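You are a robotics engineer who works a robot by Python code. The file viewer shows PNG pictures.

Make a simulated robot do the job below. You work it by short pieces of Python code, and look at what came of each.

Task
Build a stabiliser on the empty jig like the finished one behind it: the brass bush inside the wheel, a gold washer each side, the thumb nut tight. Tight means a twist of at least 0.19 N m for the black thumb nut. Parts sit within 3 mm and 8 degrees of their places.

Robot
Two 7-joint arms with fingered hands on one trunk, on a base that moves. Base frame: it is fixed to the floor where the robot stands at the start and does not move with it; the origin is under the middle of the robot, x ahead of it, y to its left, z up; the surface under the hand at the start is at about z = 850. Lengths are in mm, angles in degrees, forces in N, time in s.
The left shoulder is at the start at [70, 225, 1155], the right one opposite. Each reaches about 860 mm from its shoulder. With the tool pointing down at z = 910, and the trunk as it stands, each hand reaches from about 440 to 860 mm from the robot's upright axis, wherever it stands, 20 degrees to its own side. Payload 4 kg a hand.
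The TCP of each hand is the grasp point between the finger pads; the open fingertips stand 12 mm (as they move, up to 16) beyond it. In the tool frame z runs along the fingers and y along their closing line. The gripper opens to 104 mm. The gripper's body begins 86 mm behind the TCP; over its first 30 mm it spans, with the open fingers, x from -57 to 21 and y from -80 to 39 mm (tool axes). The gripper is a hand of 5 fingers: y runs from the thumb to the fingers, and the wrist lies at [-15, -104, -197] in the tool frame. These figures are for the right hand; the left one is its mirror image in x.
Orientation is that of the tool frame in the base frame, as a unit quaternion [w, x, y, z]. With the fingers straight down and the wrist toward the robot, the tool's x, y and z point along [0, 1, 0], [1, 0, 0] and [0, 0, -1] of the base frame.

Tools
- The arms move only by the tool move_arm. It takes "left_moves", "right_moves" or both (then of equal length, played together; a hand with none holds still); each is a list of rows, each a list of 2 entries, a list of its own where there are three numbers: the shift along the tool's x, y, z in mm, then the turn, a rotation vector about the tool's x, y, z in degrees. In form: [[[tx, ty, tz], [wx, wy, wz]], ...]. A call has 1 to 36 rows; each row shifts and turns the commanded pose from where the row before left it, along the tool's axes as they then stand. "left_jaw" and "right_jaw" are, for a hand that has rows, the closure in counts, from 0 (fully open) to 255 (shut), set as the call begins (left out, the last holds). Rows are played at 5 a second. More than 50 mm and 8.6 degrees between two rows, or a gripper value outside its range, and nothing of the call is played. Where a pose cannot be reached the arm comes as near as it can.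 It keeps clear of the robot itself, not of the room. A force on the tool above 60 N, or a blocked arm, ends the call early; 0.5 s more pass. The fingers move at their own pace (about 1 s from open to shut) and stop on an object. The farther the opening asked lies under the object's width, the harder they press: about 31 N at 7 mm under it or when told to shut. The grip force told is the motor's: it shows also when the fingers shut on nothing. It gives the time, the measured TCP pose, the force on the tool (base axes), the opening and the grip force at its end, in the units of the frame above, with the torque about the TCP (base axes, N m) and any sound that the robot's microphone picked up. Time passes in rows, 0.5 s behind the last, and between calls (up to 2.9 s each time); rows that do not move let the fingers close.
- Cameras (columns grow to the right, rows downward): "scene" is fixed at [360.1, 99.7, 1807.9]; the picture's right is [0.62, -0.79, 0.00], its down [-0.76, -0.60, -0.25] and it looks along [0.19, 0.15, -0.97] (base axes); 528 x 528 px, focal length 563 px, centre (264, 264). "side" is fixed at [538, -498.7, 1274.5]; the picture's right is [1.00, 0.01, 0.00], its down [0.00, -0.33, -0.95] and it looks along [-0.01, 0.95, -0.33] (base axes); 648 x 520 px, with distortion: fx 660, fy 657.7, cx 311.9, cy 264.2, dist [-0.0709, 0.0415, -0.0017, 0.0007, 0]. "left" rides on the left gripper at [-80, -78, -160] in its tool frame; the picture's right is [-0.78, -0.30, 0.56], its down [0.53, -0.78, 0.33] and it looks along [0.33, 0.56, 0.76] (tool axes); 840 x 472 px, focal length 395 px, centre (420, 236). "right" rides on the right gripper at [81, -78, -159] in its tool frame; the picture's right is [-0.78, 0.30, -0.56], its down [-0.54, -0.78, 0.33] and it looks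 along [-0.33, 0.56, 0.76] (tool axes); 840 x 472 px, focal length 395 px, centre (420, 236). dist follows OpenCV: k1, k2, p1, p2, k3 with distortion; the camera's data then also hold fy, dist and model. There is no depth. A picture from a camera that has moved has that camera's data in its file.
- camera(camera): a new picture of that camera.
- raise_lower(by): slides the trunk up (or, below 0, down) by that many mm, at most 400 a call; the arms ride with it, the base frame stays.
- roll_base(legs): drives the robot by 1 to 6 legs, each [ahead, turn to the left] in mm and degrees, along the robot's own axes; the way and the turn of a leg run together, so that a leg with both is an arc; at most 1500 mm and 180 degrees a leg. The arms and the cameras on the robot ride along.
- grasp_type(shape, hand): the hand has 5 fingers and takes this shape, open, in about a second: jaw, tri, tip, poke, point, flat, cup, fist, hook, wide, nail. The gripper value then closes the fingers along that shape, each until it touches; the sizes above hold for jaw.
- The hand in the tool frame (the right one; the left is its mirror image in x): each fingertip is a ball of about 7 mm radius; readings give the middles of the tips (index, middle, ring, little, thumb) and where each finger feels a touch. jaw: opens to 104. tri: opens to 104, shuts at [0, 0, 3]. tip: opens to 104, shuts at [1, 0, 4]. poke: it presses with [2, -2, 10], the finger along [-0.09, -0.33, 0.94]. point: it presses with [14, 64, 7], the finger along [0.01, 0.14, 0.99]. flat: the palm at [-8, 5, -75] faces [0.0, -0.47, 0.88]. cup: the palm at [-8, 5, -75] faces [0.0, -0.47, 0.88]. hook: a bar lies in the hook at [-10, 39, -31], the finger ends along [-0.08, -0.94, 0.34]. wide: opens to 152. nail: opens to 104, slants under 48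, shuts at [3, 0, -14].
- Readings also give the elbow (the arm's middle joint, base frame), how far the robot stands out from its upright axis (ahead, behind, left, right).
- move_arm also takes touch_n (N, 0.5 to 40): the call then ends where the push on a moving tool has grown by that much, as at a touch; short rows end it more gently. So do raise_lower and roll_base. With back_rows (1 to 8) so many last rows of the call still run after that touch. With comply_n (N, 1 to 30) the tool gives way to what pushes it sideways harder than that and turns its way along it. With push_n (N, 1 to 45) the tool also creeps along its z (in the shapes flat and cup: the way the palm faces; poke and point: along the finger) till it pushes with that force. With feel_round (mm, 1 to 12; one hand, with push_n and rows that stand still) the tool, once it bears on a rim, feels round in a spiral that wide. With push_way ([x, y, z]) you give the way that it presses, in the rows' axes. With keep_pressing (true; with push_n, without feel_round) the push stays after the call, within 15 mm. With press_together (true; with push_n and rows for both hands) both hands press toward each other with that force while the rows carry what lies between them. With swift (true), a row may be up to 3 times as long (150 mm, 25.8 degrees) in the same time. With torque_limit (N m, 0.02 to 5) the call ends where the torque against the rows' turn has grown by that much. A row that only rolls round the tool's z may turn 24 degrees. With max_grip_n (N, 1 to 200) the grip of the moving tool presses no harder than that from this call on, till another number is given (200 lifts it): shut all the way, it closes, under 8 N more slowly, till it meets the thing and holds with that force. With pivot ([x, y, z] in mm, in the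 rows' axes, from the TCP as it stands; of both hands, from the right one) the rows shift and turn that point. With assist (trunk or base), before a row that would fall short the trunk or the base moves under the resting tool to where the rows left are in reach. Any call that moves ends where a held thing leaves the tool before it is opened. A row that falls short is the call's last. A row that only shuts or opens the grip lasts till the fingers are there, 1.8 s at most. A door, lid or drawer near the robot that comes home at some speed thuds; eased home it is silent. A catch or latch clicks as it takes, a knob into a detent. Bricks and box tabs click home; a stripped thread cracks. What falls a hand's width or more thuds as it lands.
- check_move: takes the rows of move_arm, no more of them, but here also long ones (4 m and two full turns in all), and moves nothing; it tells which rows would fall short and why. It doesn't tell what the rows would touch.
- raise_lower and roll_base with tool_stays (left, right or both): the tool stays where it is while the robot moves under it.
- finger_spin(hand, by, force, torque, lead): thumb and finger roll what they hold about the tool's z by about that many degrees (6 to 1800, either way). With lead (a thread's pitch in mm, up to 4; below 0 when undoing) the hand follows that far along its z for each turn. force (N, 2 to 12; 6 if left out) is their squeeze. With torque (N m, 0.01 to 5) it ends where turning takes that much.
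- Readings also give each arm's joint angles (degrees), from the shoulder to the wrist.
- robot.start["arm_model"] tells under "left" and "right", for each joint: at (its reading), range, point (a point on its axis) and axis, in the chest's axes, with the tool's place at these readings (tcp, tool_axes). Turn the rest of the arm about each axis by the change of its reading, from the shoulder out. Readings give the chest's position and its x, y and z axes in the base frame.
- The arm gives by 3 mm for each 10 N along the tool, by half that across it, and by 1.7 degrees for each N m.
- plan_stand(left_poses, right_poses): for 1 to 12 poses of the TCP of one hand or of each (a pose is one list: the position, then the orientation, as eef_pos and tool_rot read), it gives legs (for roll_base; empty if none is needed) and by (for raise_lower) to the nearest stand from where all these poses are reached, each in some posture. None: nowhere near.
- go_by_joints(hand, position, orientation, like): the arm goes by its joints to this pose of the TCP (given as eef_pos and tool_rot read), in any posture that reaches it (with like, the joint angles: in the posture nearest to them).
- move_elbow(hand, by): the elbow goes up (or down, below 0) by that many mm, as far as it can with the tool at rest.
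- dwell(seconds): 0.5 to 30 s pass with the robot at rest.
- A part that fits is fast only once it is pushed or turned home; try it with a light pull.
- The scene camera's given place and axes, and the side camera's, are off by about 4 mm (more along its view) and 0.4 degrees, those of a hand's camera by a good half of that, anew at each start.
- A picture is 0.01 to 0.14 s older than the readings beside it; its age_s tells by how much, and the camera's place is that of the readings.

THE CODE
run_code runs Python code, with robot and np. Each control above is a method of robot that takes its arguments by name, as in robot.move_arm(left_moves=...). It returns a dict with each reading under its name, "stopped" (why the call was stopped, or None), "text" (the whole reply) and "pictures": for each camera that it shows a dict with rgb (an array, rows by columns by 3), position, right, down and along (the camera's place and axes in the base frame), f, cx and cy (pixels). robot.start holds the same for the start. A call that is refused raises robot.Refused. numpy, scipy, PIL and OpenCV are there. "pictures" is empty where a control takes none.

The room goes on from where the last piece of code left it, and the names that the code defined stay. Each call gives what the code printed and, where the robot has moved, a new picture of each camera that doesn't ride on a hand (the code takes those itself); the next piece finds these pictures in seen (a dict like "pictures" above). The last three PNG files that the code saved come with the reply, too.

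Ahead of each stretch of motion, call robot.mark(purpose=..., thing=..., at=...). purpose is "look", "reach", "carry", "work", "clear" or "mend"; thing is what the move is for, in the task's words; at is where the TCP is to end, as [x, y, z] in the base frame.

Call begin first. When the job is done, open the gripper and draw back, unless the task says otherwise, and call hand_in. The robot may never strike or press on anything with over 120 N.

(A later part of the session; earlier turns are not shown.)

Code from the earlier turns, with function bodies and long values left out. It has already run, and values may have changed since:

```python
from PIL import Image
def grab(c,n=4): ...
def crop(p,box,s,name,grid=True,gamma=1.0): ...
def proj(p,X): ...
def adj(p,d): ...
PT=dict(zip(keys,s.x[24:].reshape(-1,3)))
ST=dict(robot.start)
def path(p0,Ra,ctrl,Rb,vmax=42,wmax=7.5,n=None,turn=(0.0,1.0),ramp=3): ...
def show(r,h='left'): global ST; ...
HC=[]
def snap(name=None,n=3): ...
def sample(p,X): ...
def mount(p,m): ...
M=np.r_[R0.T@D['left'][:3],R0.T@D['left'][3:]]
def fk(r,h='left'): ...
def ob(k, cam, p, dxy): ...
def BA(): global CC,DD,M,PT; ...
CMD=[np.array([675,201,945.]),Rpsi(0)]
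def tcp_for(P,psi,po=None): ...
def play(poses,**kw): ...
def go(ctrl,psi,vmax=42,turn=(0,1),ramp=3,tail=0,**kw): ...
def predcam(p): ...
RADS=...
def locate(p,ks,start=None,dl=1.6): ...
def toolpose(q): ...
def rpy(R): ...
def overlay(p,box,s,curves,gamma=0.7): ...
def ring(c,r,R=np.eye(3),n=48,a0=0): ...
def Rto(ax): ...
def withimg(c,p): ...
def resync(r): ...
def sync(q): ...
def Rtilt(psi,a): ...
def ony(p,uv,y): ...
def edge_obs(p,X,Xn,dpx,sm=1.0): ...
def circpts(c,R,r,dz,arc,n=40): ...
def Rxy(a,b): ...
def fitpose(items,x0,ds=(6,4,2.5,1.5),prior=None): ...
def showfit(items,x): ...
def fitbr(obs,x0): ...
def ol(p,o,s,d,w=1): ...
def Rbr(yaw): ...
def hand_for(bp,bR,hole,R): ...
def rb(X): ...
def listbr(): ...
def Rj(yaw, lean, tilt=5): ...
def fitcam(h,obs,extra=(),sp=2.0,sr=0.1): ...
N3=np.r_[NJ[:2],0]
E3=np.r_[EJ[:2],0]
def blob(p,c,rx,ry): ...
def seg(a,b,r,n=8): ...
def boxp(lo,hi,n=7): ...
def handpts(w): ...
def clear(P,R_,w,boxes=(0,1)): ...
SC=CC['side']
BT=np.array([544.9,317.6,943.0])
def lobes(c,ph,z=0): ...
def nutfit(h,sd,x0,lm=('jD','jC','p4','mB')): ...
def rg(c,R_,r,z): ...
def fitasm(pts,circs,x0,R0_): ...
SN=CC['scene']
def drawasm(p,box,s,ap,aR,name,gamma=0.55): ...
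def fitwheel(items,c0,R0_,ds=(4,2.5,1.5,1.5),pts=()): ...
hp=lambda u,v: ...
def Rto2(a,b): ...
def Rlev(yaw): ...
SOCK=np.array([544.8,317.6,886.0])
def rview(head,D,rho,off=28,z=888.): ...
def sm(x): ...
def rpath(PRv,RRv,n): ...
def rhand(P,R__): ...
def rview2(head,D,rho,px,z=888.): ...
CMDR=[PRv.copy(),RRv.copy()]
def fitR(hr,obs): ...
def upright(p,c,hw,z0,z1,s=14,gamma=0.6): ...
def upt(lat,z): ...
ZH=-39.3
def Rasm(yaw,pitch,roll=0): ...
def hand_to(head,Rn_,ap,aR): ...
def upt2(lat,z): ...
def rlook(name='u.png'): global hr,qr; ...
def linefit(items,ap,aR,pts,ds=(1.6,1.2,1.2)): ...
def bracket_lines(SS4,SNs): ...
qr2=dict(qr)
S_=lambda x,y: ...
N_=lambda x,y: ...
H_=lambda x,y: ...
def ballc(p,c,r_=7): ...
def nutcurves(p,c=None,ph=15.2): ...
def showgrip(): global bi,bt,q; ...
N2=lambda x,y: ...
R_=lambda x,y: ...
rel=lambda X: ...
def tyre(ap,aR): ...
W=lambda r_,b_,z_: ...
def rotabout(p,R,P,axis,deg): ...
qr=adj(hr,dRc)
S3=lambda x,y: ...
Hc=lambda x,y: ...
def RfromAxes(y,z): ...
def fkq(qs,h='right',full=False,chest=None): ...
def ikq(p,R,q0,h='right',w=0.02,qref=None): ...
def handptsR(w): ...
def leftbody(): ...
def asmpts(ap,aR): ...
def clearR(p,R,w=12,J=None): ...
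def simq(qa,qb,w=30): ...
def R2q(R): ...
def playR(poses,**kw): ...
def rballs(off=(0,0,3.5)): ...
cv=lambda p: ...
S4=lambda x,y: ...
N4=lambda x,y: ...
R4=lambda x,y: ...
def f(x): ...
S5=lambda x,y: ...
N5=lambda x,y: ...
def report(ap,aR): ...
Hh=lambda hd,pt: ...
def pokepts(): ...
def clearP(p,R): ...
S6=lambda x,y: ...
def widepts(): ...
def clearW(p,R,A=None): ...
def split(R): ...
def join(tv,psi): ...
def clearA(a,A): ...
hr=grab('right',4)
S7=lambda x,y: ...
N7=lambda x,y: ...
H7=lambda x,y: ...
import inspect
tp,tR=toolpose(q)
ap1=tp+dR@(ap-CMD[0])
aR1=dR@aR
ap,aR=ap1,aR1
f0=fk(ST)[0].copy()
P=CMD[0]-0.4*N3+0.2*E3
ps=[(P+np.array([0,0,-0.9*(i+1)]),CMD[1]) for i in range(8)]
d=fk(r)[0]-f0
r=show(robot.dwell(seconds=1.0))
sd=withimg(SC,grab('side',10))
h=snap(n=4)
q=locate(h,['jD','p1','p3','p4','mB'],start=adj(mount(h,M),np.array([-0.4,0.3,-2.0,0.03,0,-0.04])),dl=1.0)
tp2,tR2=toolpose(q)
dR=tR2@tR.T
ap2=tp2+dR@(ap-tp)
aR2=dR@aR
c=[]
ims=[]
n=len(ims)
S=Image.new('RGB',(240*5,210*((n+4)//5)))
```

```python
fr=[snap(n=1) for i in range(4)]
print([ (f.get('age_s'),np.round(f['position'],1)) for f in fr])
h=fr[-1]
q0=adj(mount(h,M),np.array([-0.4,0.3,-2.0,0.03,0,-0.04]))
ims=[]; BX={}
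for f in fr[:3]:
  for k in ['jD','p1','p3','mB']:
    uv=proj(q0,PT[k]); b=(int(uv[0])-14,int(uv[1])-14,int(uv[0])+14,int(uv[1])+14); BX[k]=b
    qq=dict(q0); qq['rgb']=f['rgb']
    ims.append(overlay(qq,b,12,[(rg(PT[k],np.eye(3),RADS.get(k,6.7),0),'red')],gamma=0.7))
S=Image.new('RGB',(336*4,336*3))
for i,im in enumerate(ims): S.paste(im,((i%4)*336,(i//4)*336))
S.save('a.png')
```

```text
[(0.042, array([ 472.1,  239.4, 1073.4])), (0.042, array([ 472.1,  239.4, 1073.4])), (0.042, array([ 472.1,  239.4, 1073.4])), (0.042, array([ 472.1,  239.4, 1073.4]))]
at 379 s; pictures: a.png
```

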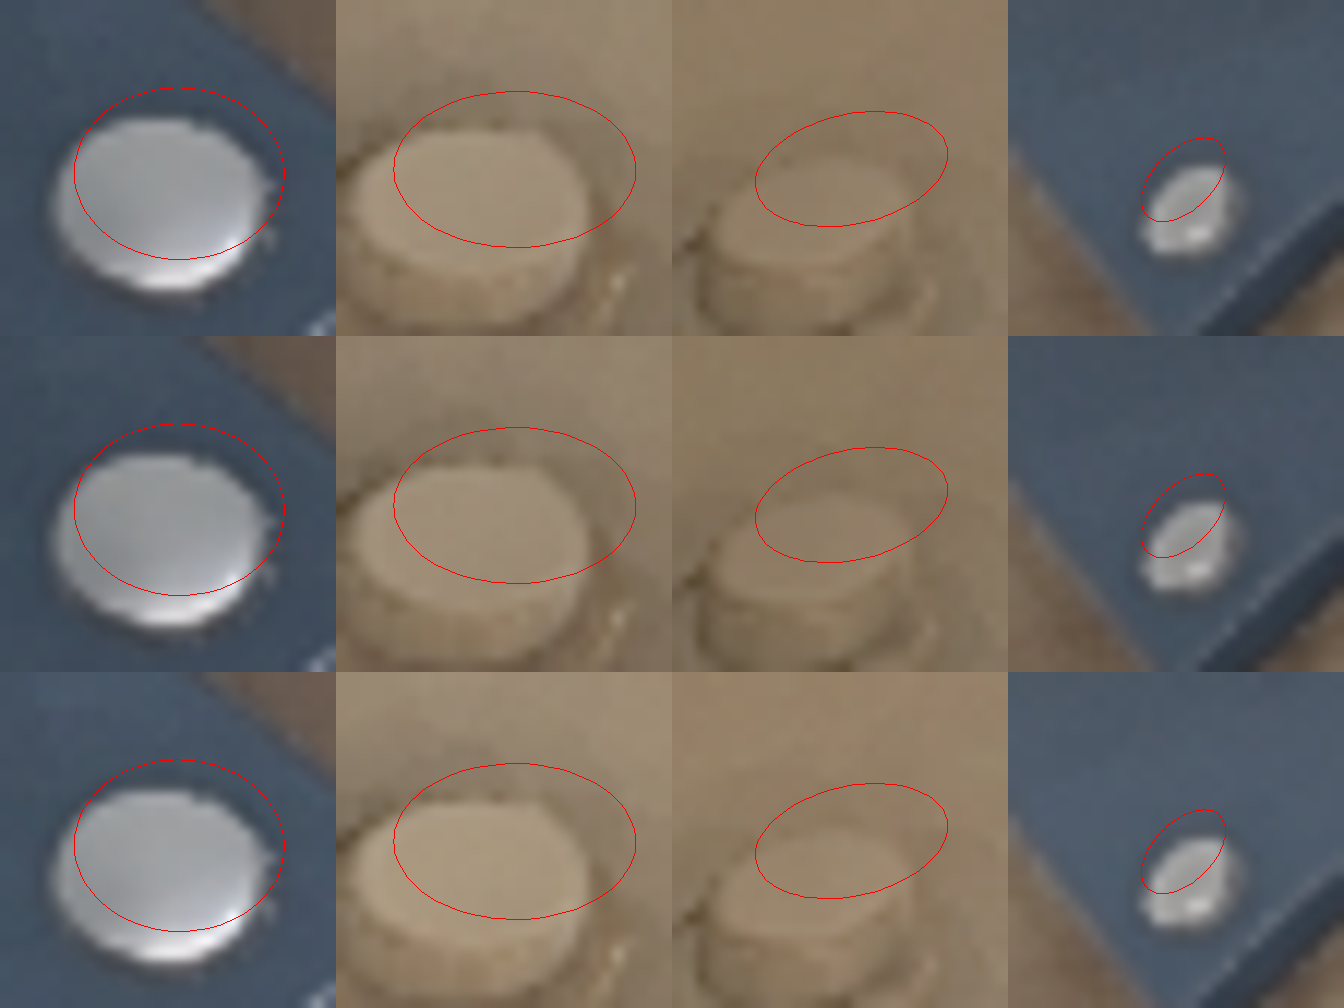

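```python
h=snap(n=4)
obs=[(PT[k],np.array([BX[k][0]+c[0]/12-0.5,BX[k][1]+c[1]/12-0.5])) for k,c in dict(jD=(160,204),p1=(136,198),p3=(140,211),mB=(182,210)).items()]
q=fitcam(h,obs)
tp2,tR2=toolpose(q); print(tp2,rpy(tR2),tp2-tp)
dR=tR2@tR.T; ap2=tp2+dR@(ap-tp); aR2=dR@aR
report(ap2,aR2)
drawasm(q,(350,190,600,430),5,ap2,aR2,'a.png')
drawasm(q,(440,20,620,220),6,ap2,aR2,'b.png')
sd=withimg(SC,grab('side',12))
drawasm(sd,(300,275,405,350),12,ap2,aR2,'c.png')
```

```text
d [-0.64 -0.7  -0.37  0.05 -0.02 -0.13] res [-0.1 -0.6 -0.1  0.4  0.3  0.1 -0.2 -0.2]
[544.26 316.08 910.13] [-6.58 -3.12 11.04] [-0.46 -0.86 -5.36]
nut [543.2 319.4 929.8] [ -2.3  -0.7 929.8]
headbot [544.8 317.1 883.2] [  0.4  -0.2 883.2]
washer [544.6 317.4 888.5] [  0.1  -0.3 888.5]
wheelc [544.1 318.1 903.5] [ -0.7  -0.4 903.5]
bolttop [542.7 320.1 944.6] [ -3.1  -0.9 944.6]
footF [580.8 236.3 924.7] [ 88.9  -1.1 924.7]
footB [600.6 248.5 924.8] [ 86.1  21.9 924.8]
tabend [624.9 208.7 983.7] [132.4  27.5 983.7]
com [552.7 304.1 913.5] [ 15.6   1.6 913.5]
low [-51.06 -10.25 889.47] high [ 49.57   9.42 917.56] rmax [ 60.32  -1.4  904.03]
pillar gap 9.677179619604388 [ 60.32  -1.4  904.03]
axis rb [-0.06 -0.01  1.  ] tilt 2.9615008213759437 x [0.99 0.12 0.06]
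at 379 s; pictures: a.png, b.png, c.png
```

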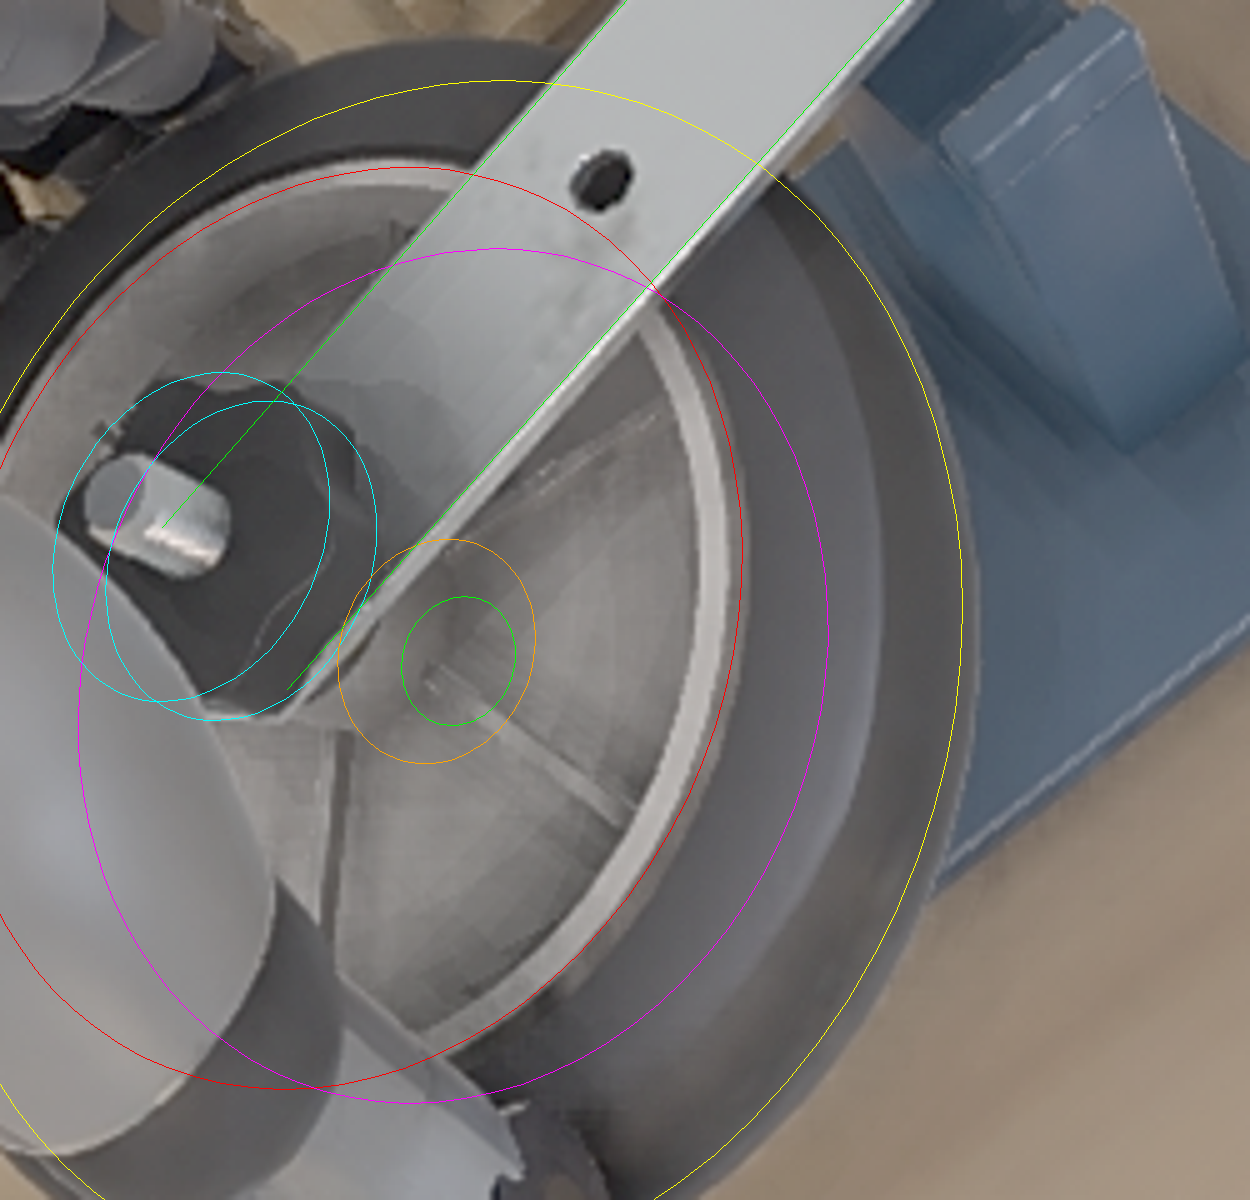

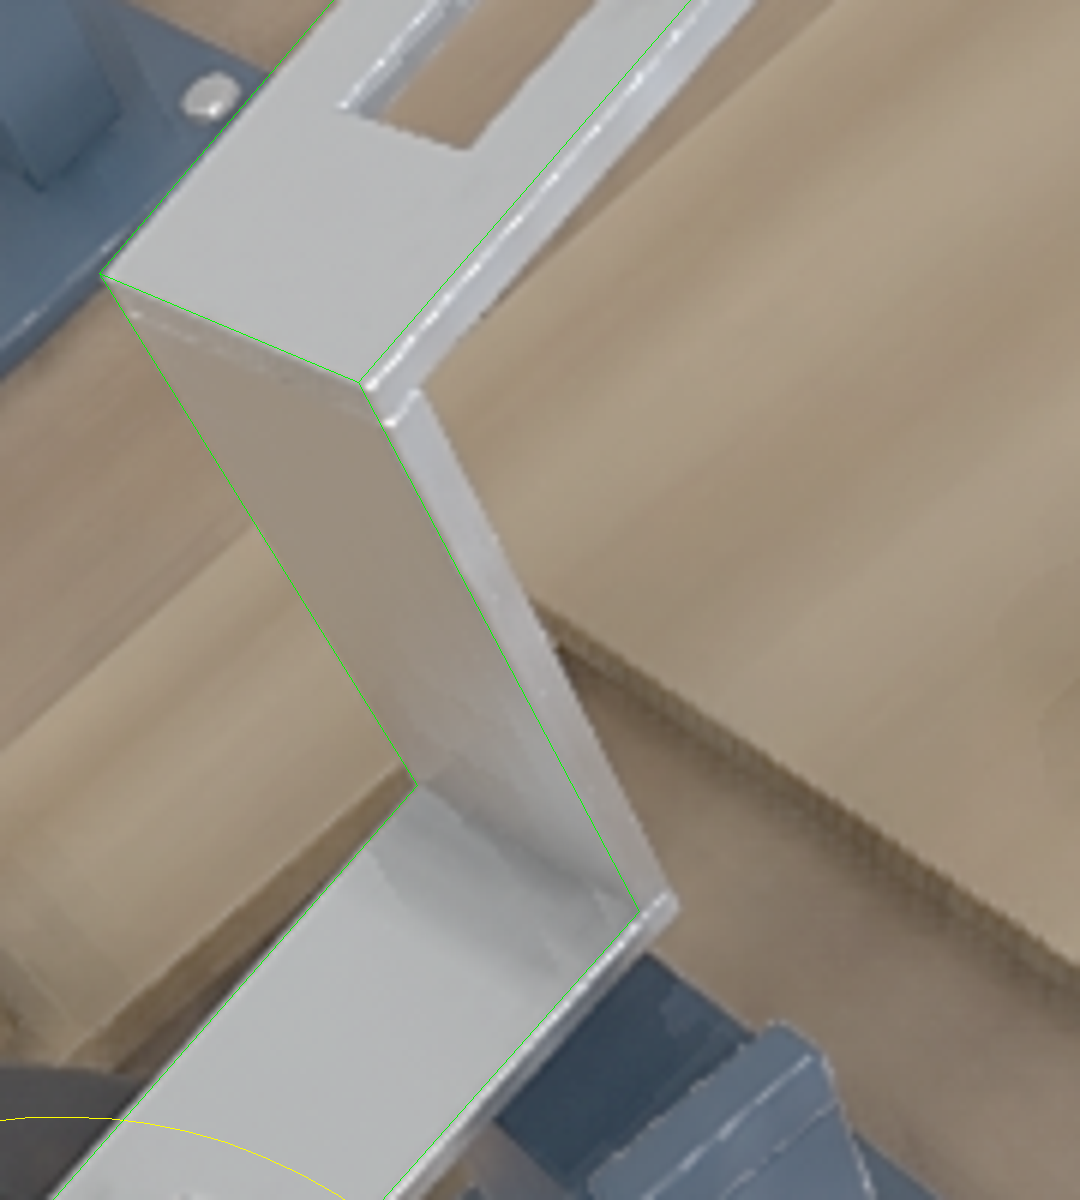

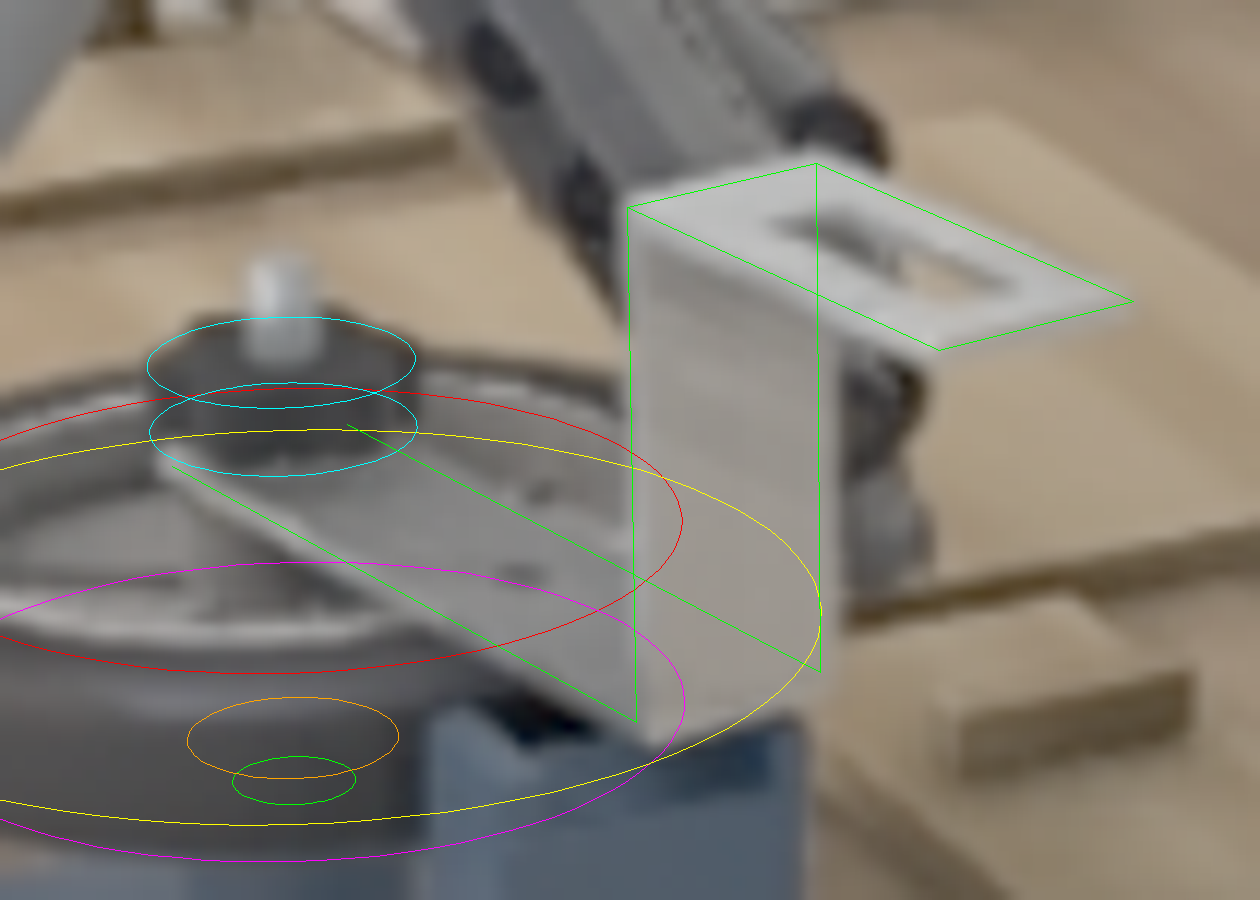

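```python
f0=fk(ST)[0].copy()
hd=ap2+aR2@np.array([0,0,ZH])
dR=Rasm(-58.5,-4.6,0)@Rasm(-58.5,-3.3,0).T
P1=hd+dR@(CMD[0]-hd)+0.7*N3+np.array([0,0,-1.8]); R1=dR@CMD[1]
ps=path(CMD[0],CMD[1],[P1],R1,n=5)
r=play(ps+[ps[-1]]*3,touch_n=5)
print(fk(r)[0]-f0)
sd=withimg(SC,grab('side',10)); h=snap(n=4)
aR3=dR@aR2; ap3=hd+np.array([0,0,-1.8])-aR3@np.array([0,0,ZH])
drawasm(sd,(300,275,405,350),12,ap3,aR3,'c.png'); report(ap3,aR3)
```

```text
t 380.9 stop stopped in row 5 (left hand): the force on the tool changed by as much as was asked; the commanded pose now lies on the row's line, as far along as the tool got | pos [546.4 316.  910.9] rpy [-7.44 -3.6  11.14] F [0.0, 1.1, 0.9] T [0.04, 0.05, 0.01] w 107.5 gf 30.2
    left_fingertips: [[-6.9, 64.0, -0.6], [11.0, 63.2, 2.9], [26.3, 58.7, 0.1], [42.8, 53.0, -16.8], [-1.0, -69.4, -1.8]]
    left_touch: [[-6.6, 58.2, -9.7], [9.8, 59.3, 3.4], [26.1, 53.9, 0.4], -, [-1.5, -61.1, -11.1]]
    left joints allow a turn about the tool's z of: [30.0, -120.0]
    stopped in row 5 (left hand): the force on the tool changed by as much as was asked; the commanded pose now lies on the row's line, as far along as the tool got
   cmd [544.78 317.36 906.49] fk [546.13 315.88 912.13]
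[1.24 0.75 1.43]
nut [542.7 320.3 927.9] [ -3.3  -0.8 927.9]
headbot [544.8 317.1 881.4] [  0.4  -0.2 881.4]
washer [544.6 317.5 886.7] [  0.   -0.3 886.7]
wheelc [543.9 318.5 901.7] [ -1.2  -0.5 901.7]
bolttop [542.  321.3 942.7] [ -4.5  -1.  942.7]
footF [580.3 237.1 924.9] [ 88.   -1.2 924.9]
footB [600.1 249.3 925. ] [ 85.1  21.8 925. ]
tabend [623.6 210.6 984.9] [130.1  27.2 984.9]
com [552.3 304.7 912. ] [ 14.9   1.5 912. ]
low [-51.5   -8.48 886.49] high [ 49.1    7.54 916.89] rmax [ 59.84  -1.46 903.57]
pillar gap 10.160514774639076 [ 59.84  -1.46 903.57]
axis rb [-0.08 -0.01  1.  ] tilt 4.381916070085219 x [0.99 0.12 0.08]
at 381 s; pictures: scene, side, c.png
```

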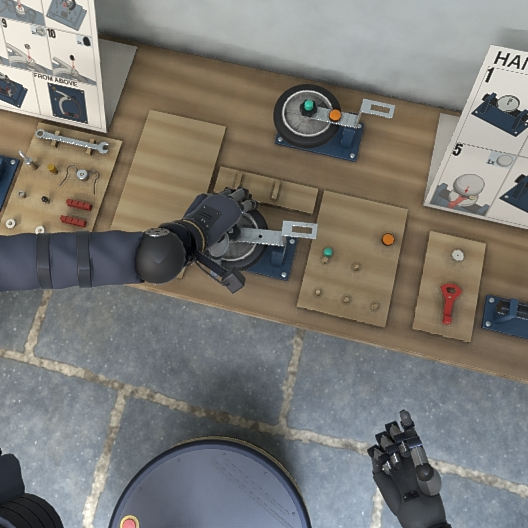

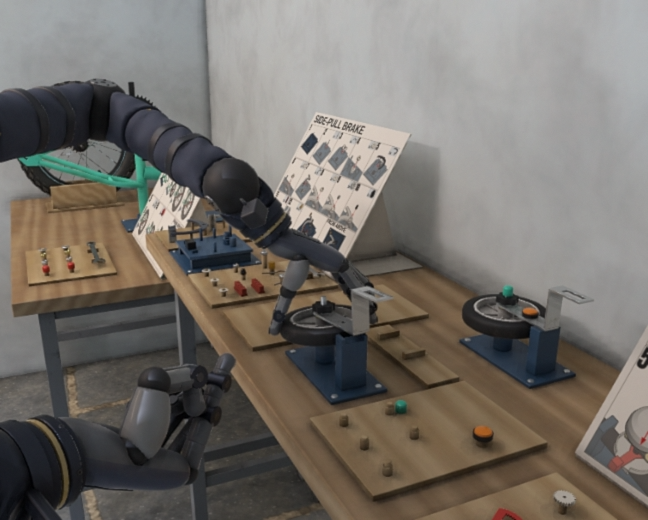

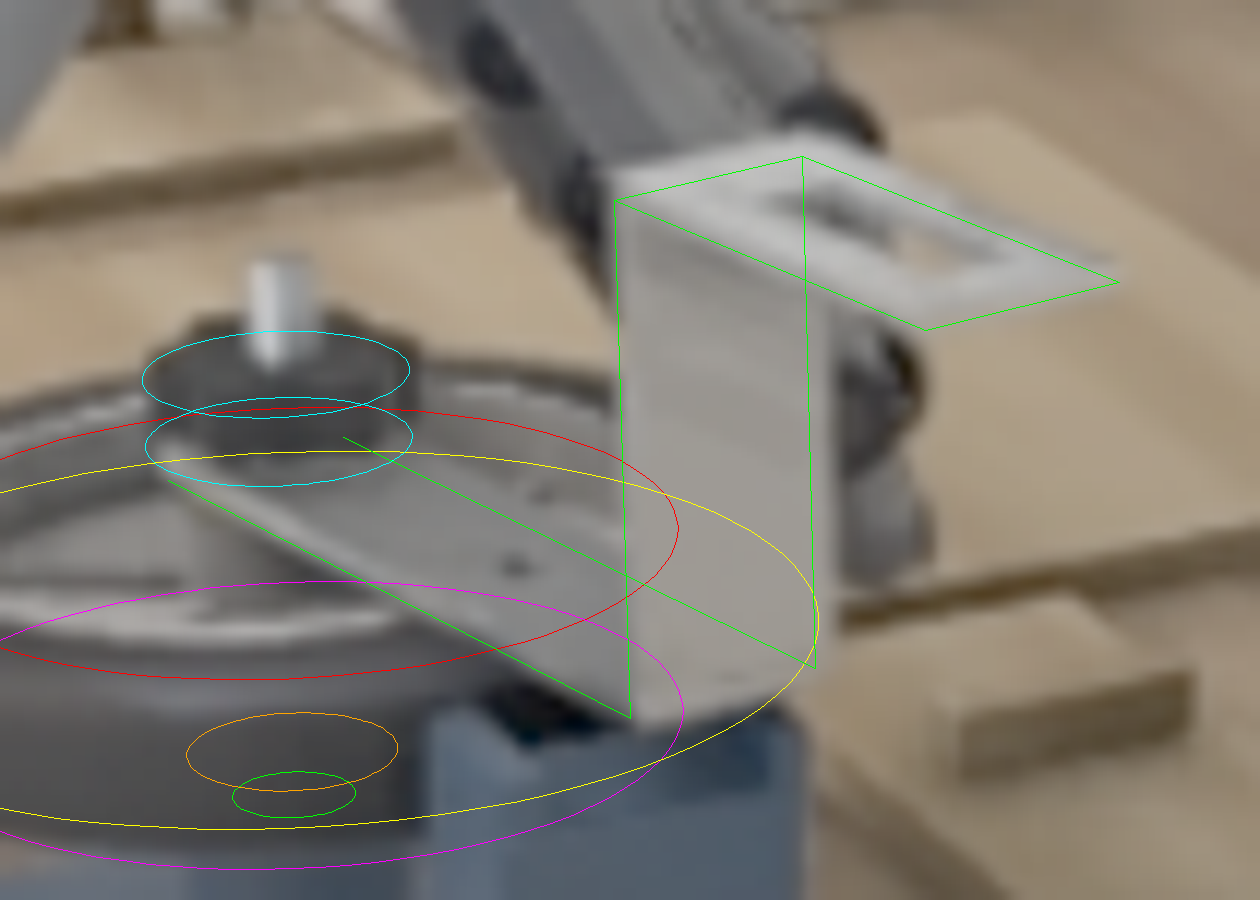

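```python
drawasm(sd,(455,270,600,360),9,np.array([800.5,357.7,920.4]),Rasm(-65.4,0,0),'a.png')
q=adj(mount(h,M),np.array([-0.6,-0.3,-0.8,0.05,-0.02,-0.08]))
tp3,tR3=toolpose(q); dR=tR3@tR.T; ap3=tp3+dR@(ap-tp); aR3=dR@aR
def lob(ap,aR,ph,z):
    th=np.radians(np.arange(0,361,4)); rr=14.0+1.25*np.cos(6*(th-np.radians(ph))); return ap+np.stack([rr*np.cos(th),rr*np.sin(th),np.full(len(th),z)],1)@aR.T
ims=[overlay(q,(350,255,440,345),7,[(lob(ap3,aR3,ph,11.4),'cyan')],gamma=0.4) for ph in (-51,-41,-31,-21,-11,-1)]
S=Image.new('RGB',(630*3,630*2))
for i,im in enumerate(ims): S.paste(im,((i%3)*630,(i//3)*630))
S.resize((1512,1008)).save('b.png')
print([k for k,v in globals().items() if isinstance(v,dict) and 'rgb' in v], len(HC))
```

```text
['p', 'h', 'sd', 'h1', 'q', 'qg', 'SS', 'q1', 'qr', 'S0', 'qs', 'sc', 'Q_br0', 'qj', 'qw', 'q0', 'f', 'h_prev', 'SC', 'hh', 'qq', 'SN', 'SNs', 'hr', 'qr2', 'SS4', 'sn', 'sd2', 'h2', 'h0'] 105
at 381 s; pictures: a.png, b.png
```

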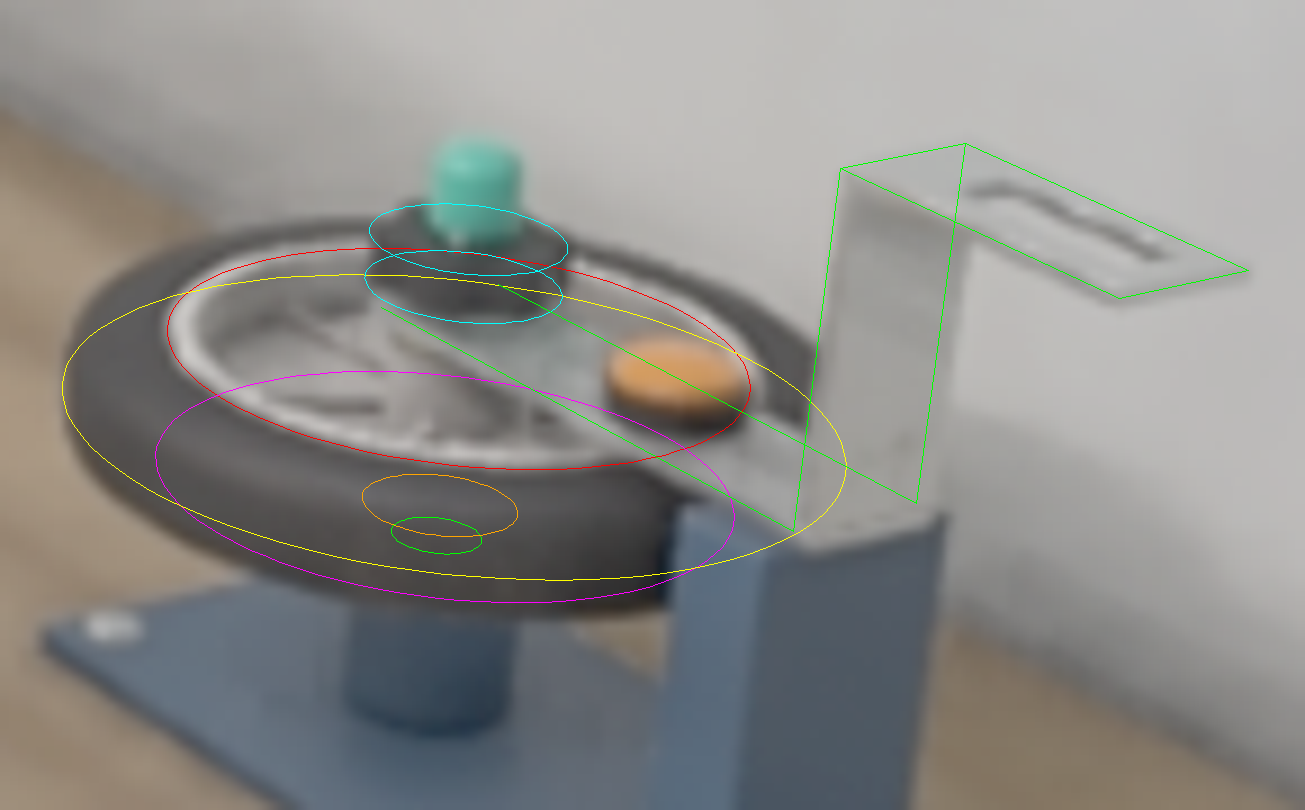

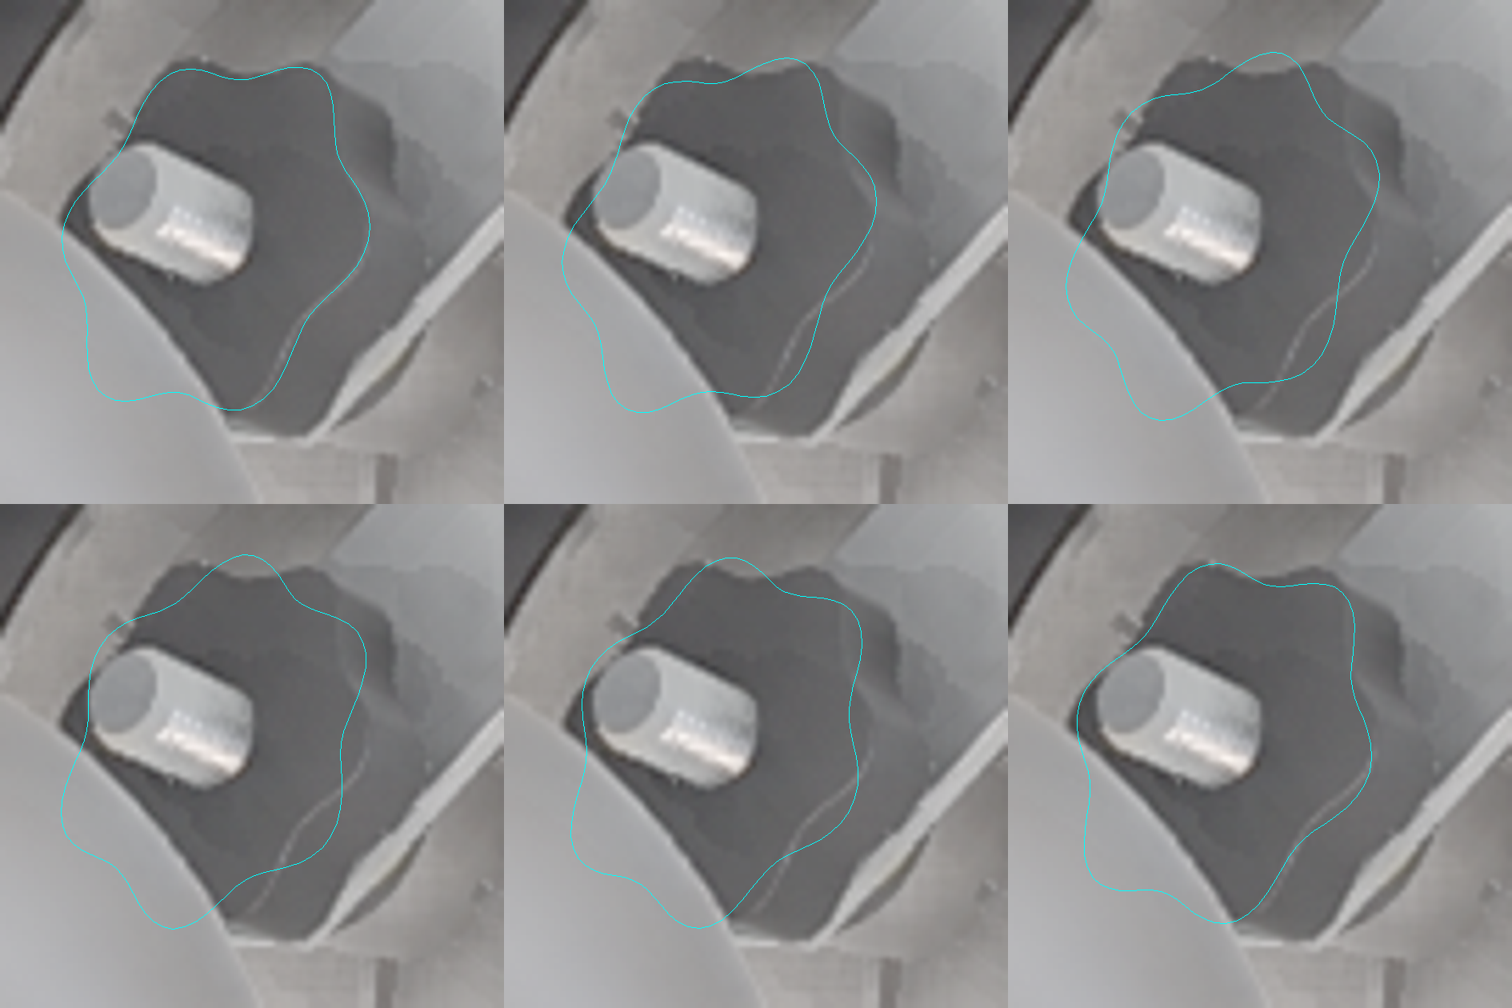

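```python
from PIL import ImageDraw
def rect(q,c,half=20,n=200,z=None,gamma=0.55):
    g=np.linspace(-half,half,n); A,B=np.meshgrid(g,-g)
    X=np.array(c)+A[...,None]*E3+B[...,None]*N3
    v=sample(q,X); return Image.fromarray((255*(np.clip(v,0,255)/255)**gamma).astype(np.uint8))
ims=[]
for i,hh in enumerate(HC):
    if 'Rt' not in hh: continue
    qq=mount(hh,M); uv=proj(qq,SOCK); d=(SOCK-qq['position'])@qq['along']
    if d>0 and 20<uv[0]<820 and 20<uv[1]<452:
        im=rect(qq,SOCK,n=120); ImageDraw.Draw(im).text((2,2),str(i),fill=(255,255,0)); ims.append(im)
n=len(ims); S=Image.new('RGB',(120*12,120*((n+11)//12)))
for i,im in enumerate(ims): S.paste(im,((i%12)*120,(i//12)*120))
S.save('a.png')
for k in ('hr','qr2','qr'):
    print(k,globals()[k]['position'])
Image.fromarray(hr['rgb']).save('b.png')
```

```text
hr [ 428.  -244.1 1037. ]
qr2 [243.61 213.28 892.02]
qr [240.33 214.36 891.02]
at 381 s; pictures: a.png, b.png
```

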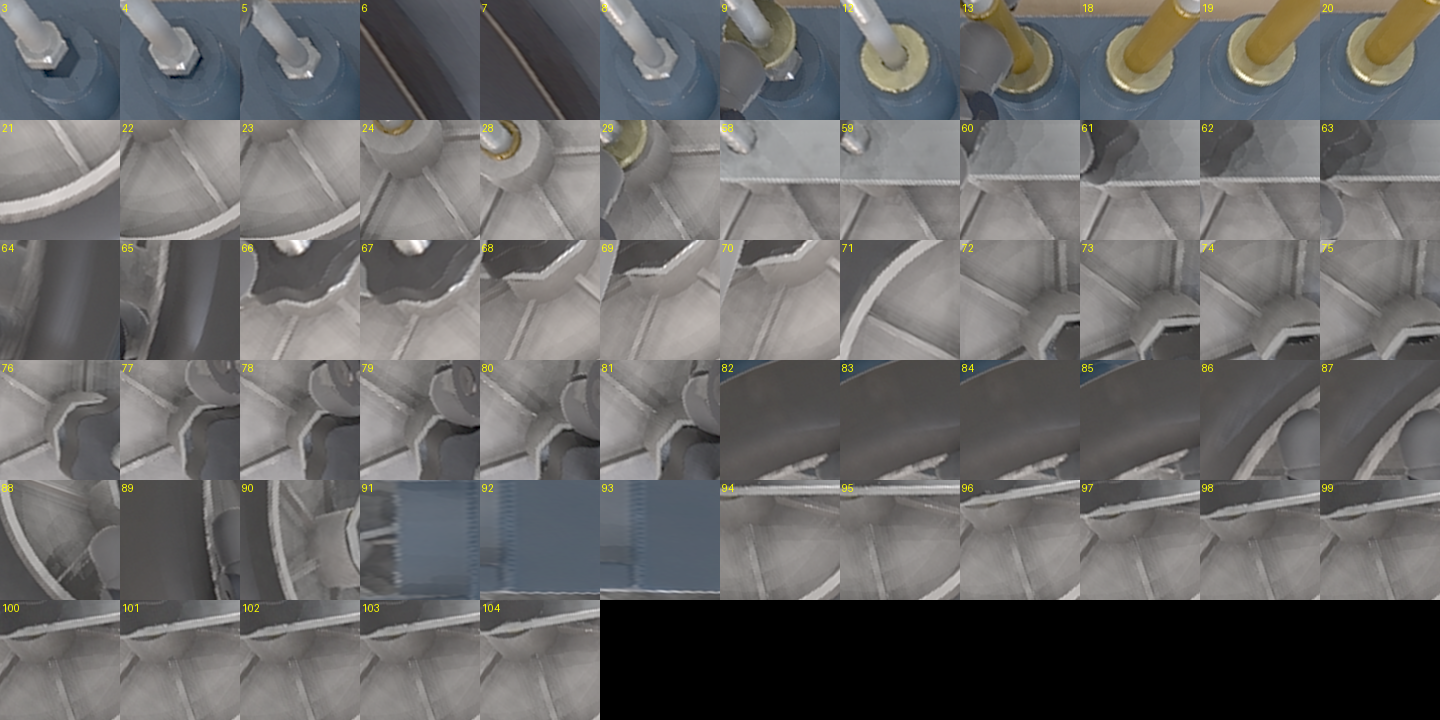

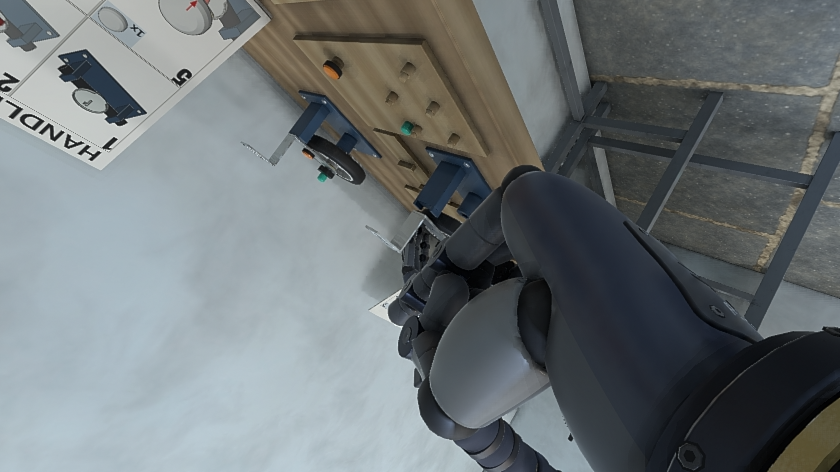

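```python
S=Image.new('RGB',(1500,1000))
for j,i in enumerate((3,4,5,8,9,12)):
    qq=mount(HC[i],M); im=rect(qq,SOCK,n=500); S.paste(im,((j%3)*500,(j//3)*500))
S.save('a.png')
S=Image.new('RGB',(1400,700))
for j,qq in enumerate((qr,qr2)):
    uv=proj(qq,SOCK); print(uv)
    b=(int(uv[0])-50,int(uv[1])-50,int(uv[0])+50,int(uv[1])+50)
    S.paste(crop(qq,b,7,'t.png',gamma=0.55),(j*700,0))
S.save('b.png')
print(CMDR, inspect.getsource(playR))
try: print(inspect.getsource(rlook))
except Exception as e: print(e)
```

```text
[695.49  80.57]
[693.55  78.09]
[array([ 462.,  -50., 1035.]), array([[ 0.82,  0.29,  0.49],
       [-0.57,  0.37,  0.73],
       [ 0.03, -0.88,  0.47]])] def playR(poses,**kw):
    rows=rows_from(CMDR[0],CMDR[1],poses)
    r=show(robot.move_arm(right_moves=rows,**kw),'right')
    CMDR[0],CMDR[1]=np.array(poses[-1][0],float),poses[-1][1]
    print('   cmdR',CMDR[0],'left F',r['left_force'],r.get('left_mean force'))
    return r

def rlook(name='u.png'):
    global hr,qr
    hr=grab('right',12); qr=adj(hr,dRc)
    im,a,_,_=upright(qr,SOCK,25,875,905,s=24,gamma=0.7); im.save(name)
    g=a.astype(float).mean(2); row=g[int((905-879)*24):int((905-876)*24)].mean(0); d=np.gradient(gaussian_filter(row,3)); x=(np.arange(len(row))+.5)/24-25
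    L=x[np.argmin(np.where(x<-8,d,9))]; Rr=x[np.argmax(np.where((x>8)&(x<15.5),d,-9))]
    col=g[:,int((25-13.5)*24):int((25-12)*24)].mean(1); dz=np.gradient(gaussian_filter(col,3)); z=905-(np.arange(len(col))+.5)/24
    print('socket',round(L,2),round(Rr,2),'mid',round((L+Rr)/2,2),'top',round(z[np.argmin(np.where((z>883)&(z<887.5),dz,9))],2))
at 381 s; pictures: a.png, t.png, b.png
```

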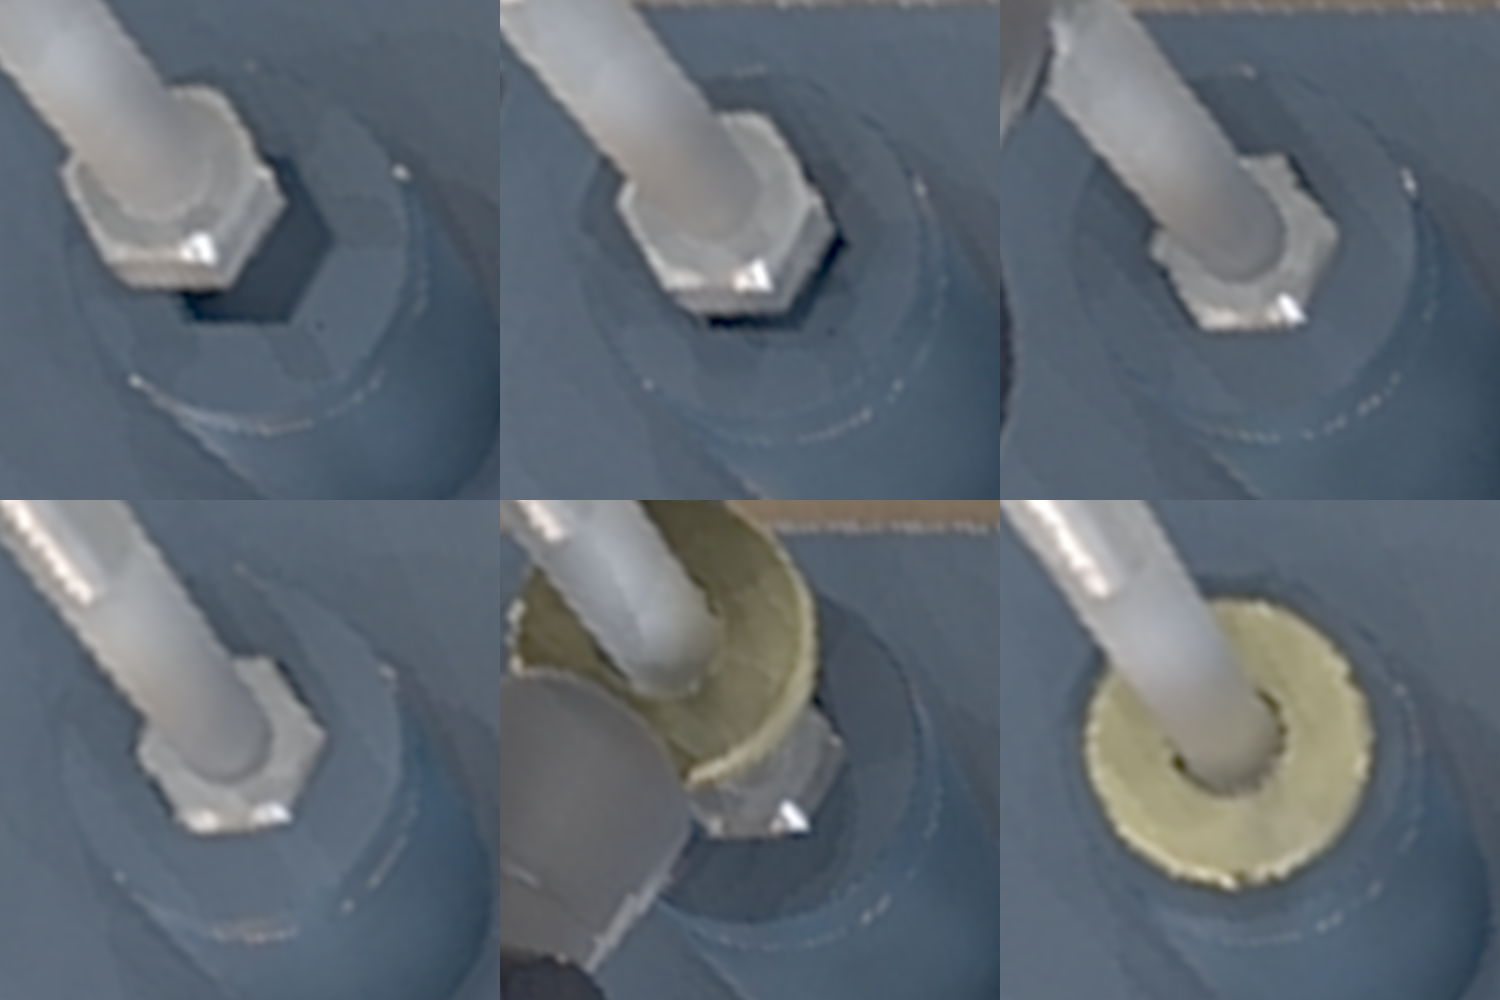

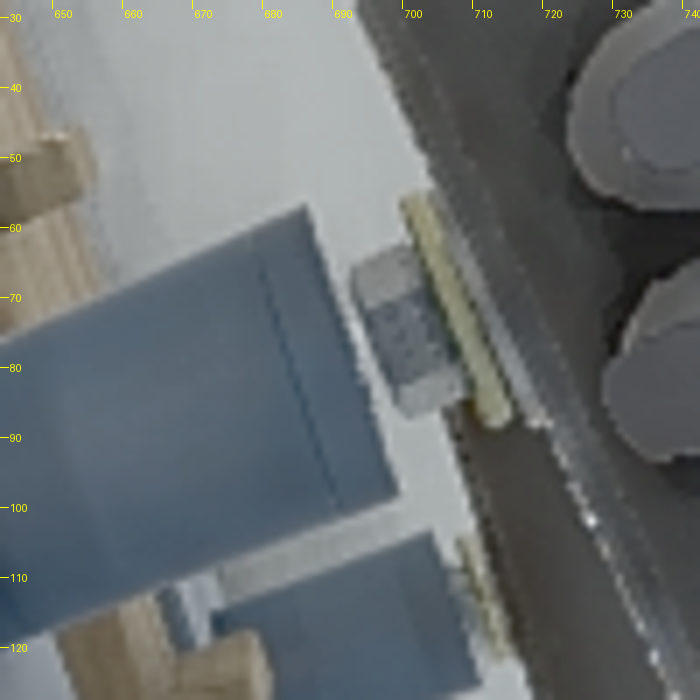

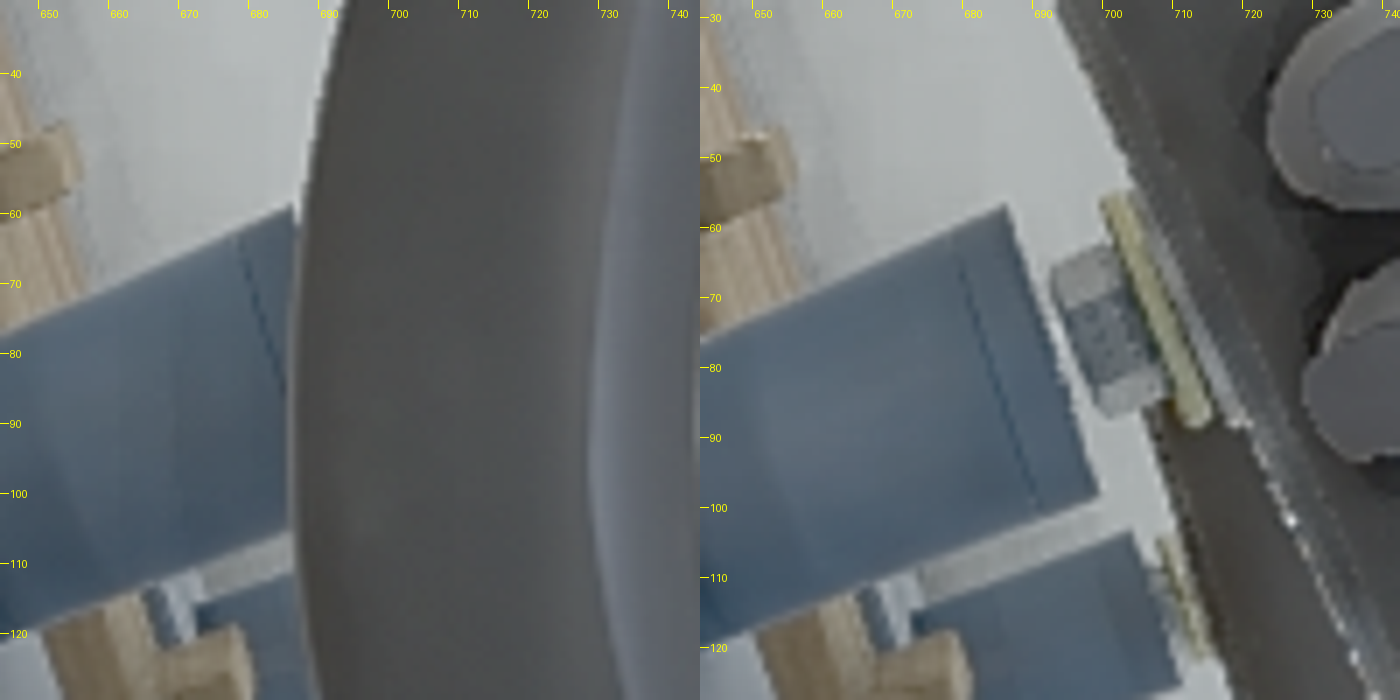

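```python
f0=fk(ST)[0].copy()
way=CMD[1].T@np.array([0,0,-1.0]); print(way)
r=show(robot.move_arm(left_moves=[[[0,0,0],[0,0,0]]]*3,push_n=4,feel_round=2.5,push_way=[float(v) for v in way]))
print(fk(r)[0]-f0); print(r['text'][-900:])
sd=withimg(SC,grab('side',10)); h=snap(n=4)
aR3=Rasm(-58.5,-4.4,0); ap3=W(0,0,881.6)-aR3@np.array([0,0,ZH])
drawasm(sd,(300,275,405,350),12,ap3,aR3,'c.png')
```

```text
[ 0.14 -0.06  0.99]
t 397.3 stop None | pos [545.4 315.8 911.4] rpy [-7.87 -3.8  11.17] F [0.7, 0.3, 0.8] T [0.04, 0.03, 0.02] w 107.2 gf 30.1
    left_mean force: [0.03, 0.54, -0.85]
    left_fingertips: [[-6.9, 64.0, -0.6], [11.0, 63.2, 2.9], [26.7, 57.8, 1.3], [42.8, 53.0, -16.8], [-1.0, -69.4, -1.8]]
    left_touch: [[-7.3, 57.6, -8.5], [10.4, 59.2, 3.2], [26.0, 53.9, 1.4], -, [-2.1, -60.4, -9.3]]
    left joints allow a turn about the tool's z of: [30.0, -120.0]
    the left tool went since the first touch: [-0.2, 0.6, 0.1]
[0.05 0.12 0.57]
08.6, 115.5, 47.6, -51.6, 75.3]
left_elbow: [192.4, 534.0, 1171.0]
right_eef_pos: [463.8, -50.1, 1039.1]
right_tool_rot: [0.815, -0.494, 0.143, -0.267]
right_force: [0.5, -0.1, 1.0]
right_mean force: [0.01, 0.0, 0.0]
right_ft_torque: [0.0, -0.01, 0.0]
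right_grip_width: 0.0
right_grip_force: 0.1
right_shape: poke
right_fingertips: [[1.7, 0.4, 3.1], [-9.2, -3.8, -47.9], [-24.9, -6.9, -55.5], [-36.8, -9.3, -62.0], [6.3, -2.5, -40.7]]
right_joint angles: [71.1, 63.2, -99.0, 134.9, -30.7, -20.3, -82.1]
right_elbow: [225.4, -511.0, 1111.2]
left joints allow a turn about the tool's z of: [30.0, -120.0]
the left tool went since the first touch: [-0.2, 0.6, 0.1]
trunk travel left (down, up): [-663.0, 277.0]
robot x, y, heading: [-1.7, 1.5, -0.0]
stands out: [620.0, 270.0, 604.0, 575.0]
chest position: [1.0, 0.2, 1168.9]
chest axes: [[1.0, 0.0, -0.0001], [0.0, 1.0, -0.0001], [0.0001, 0.0001, 1.0]]
at 397 s; pictures: scene, side, c.png
```

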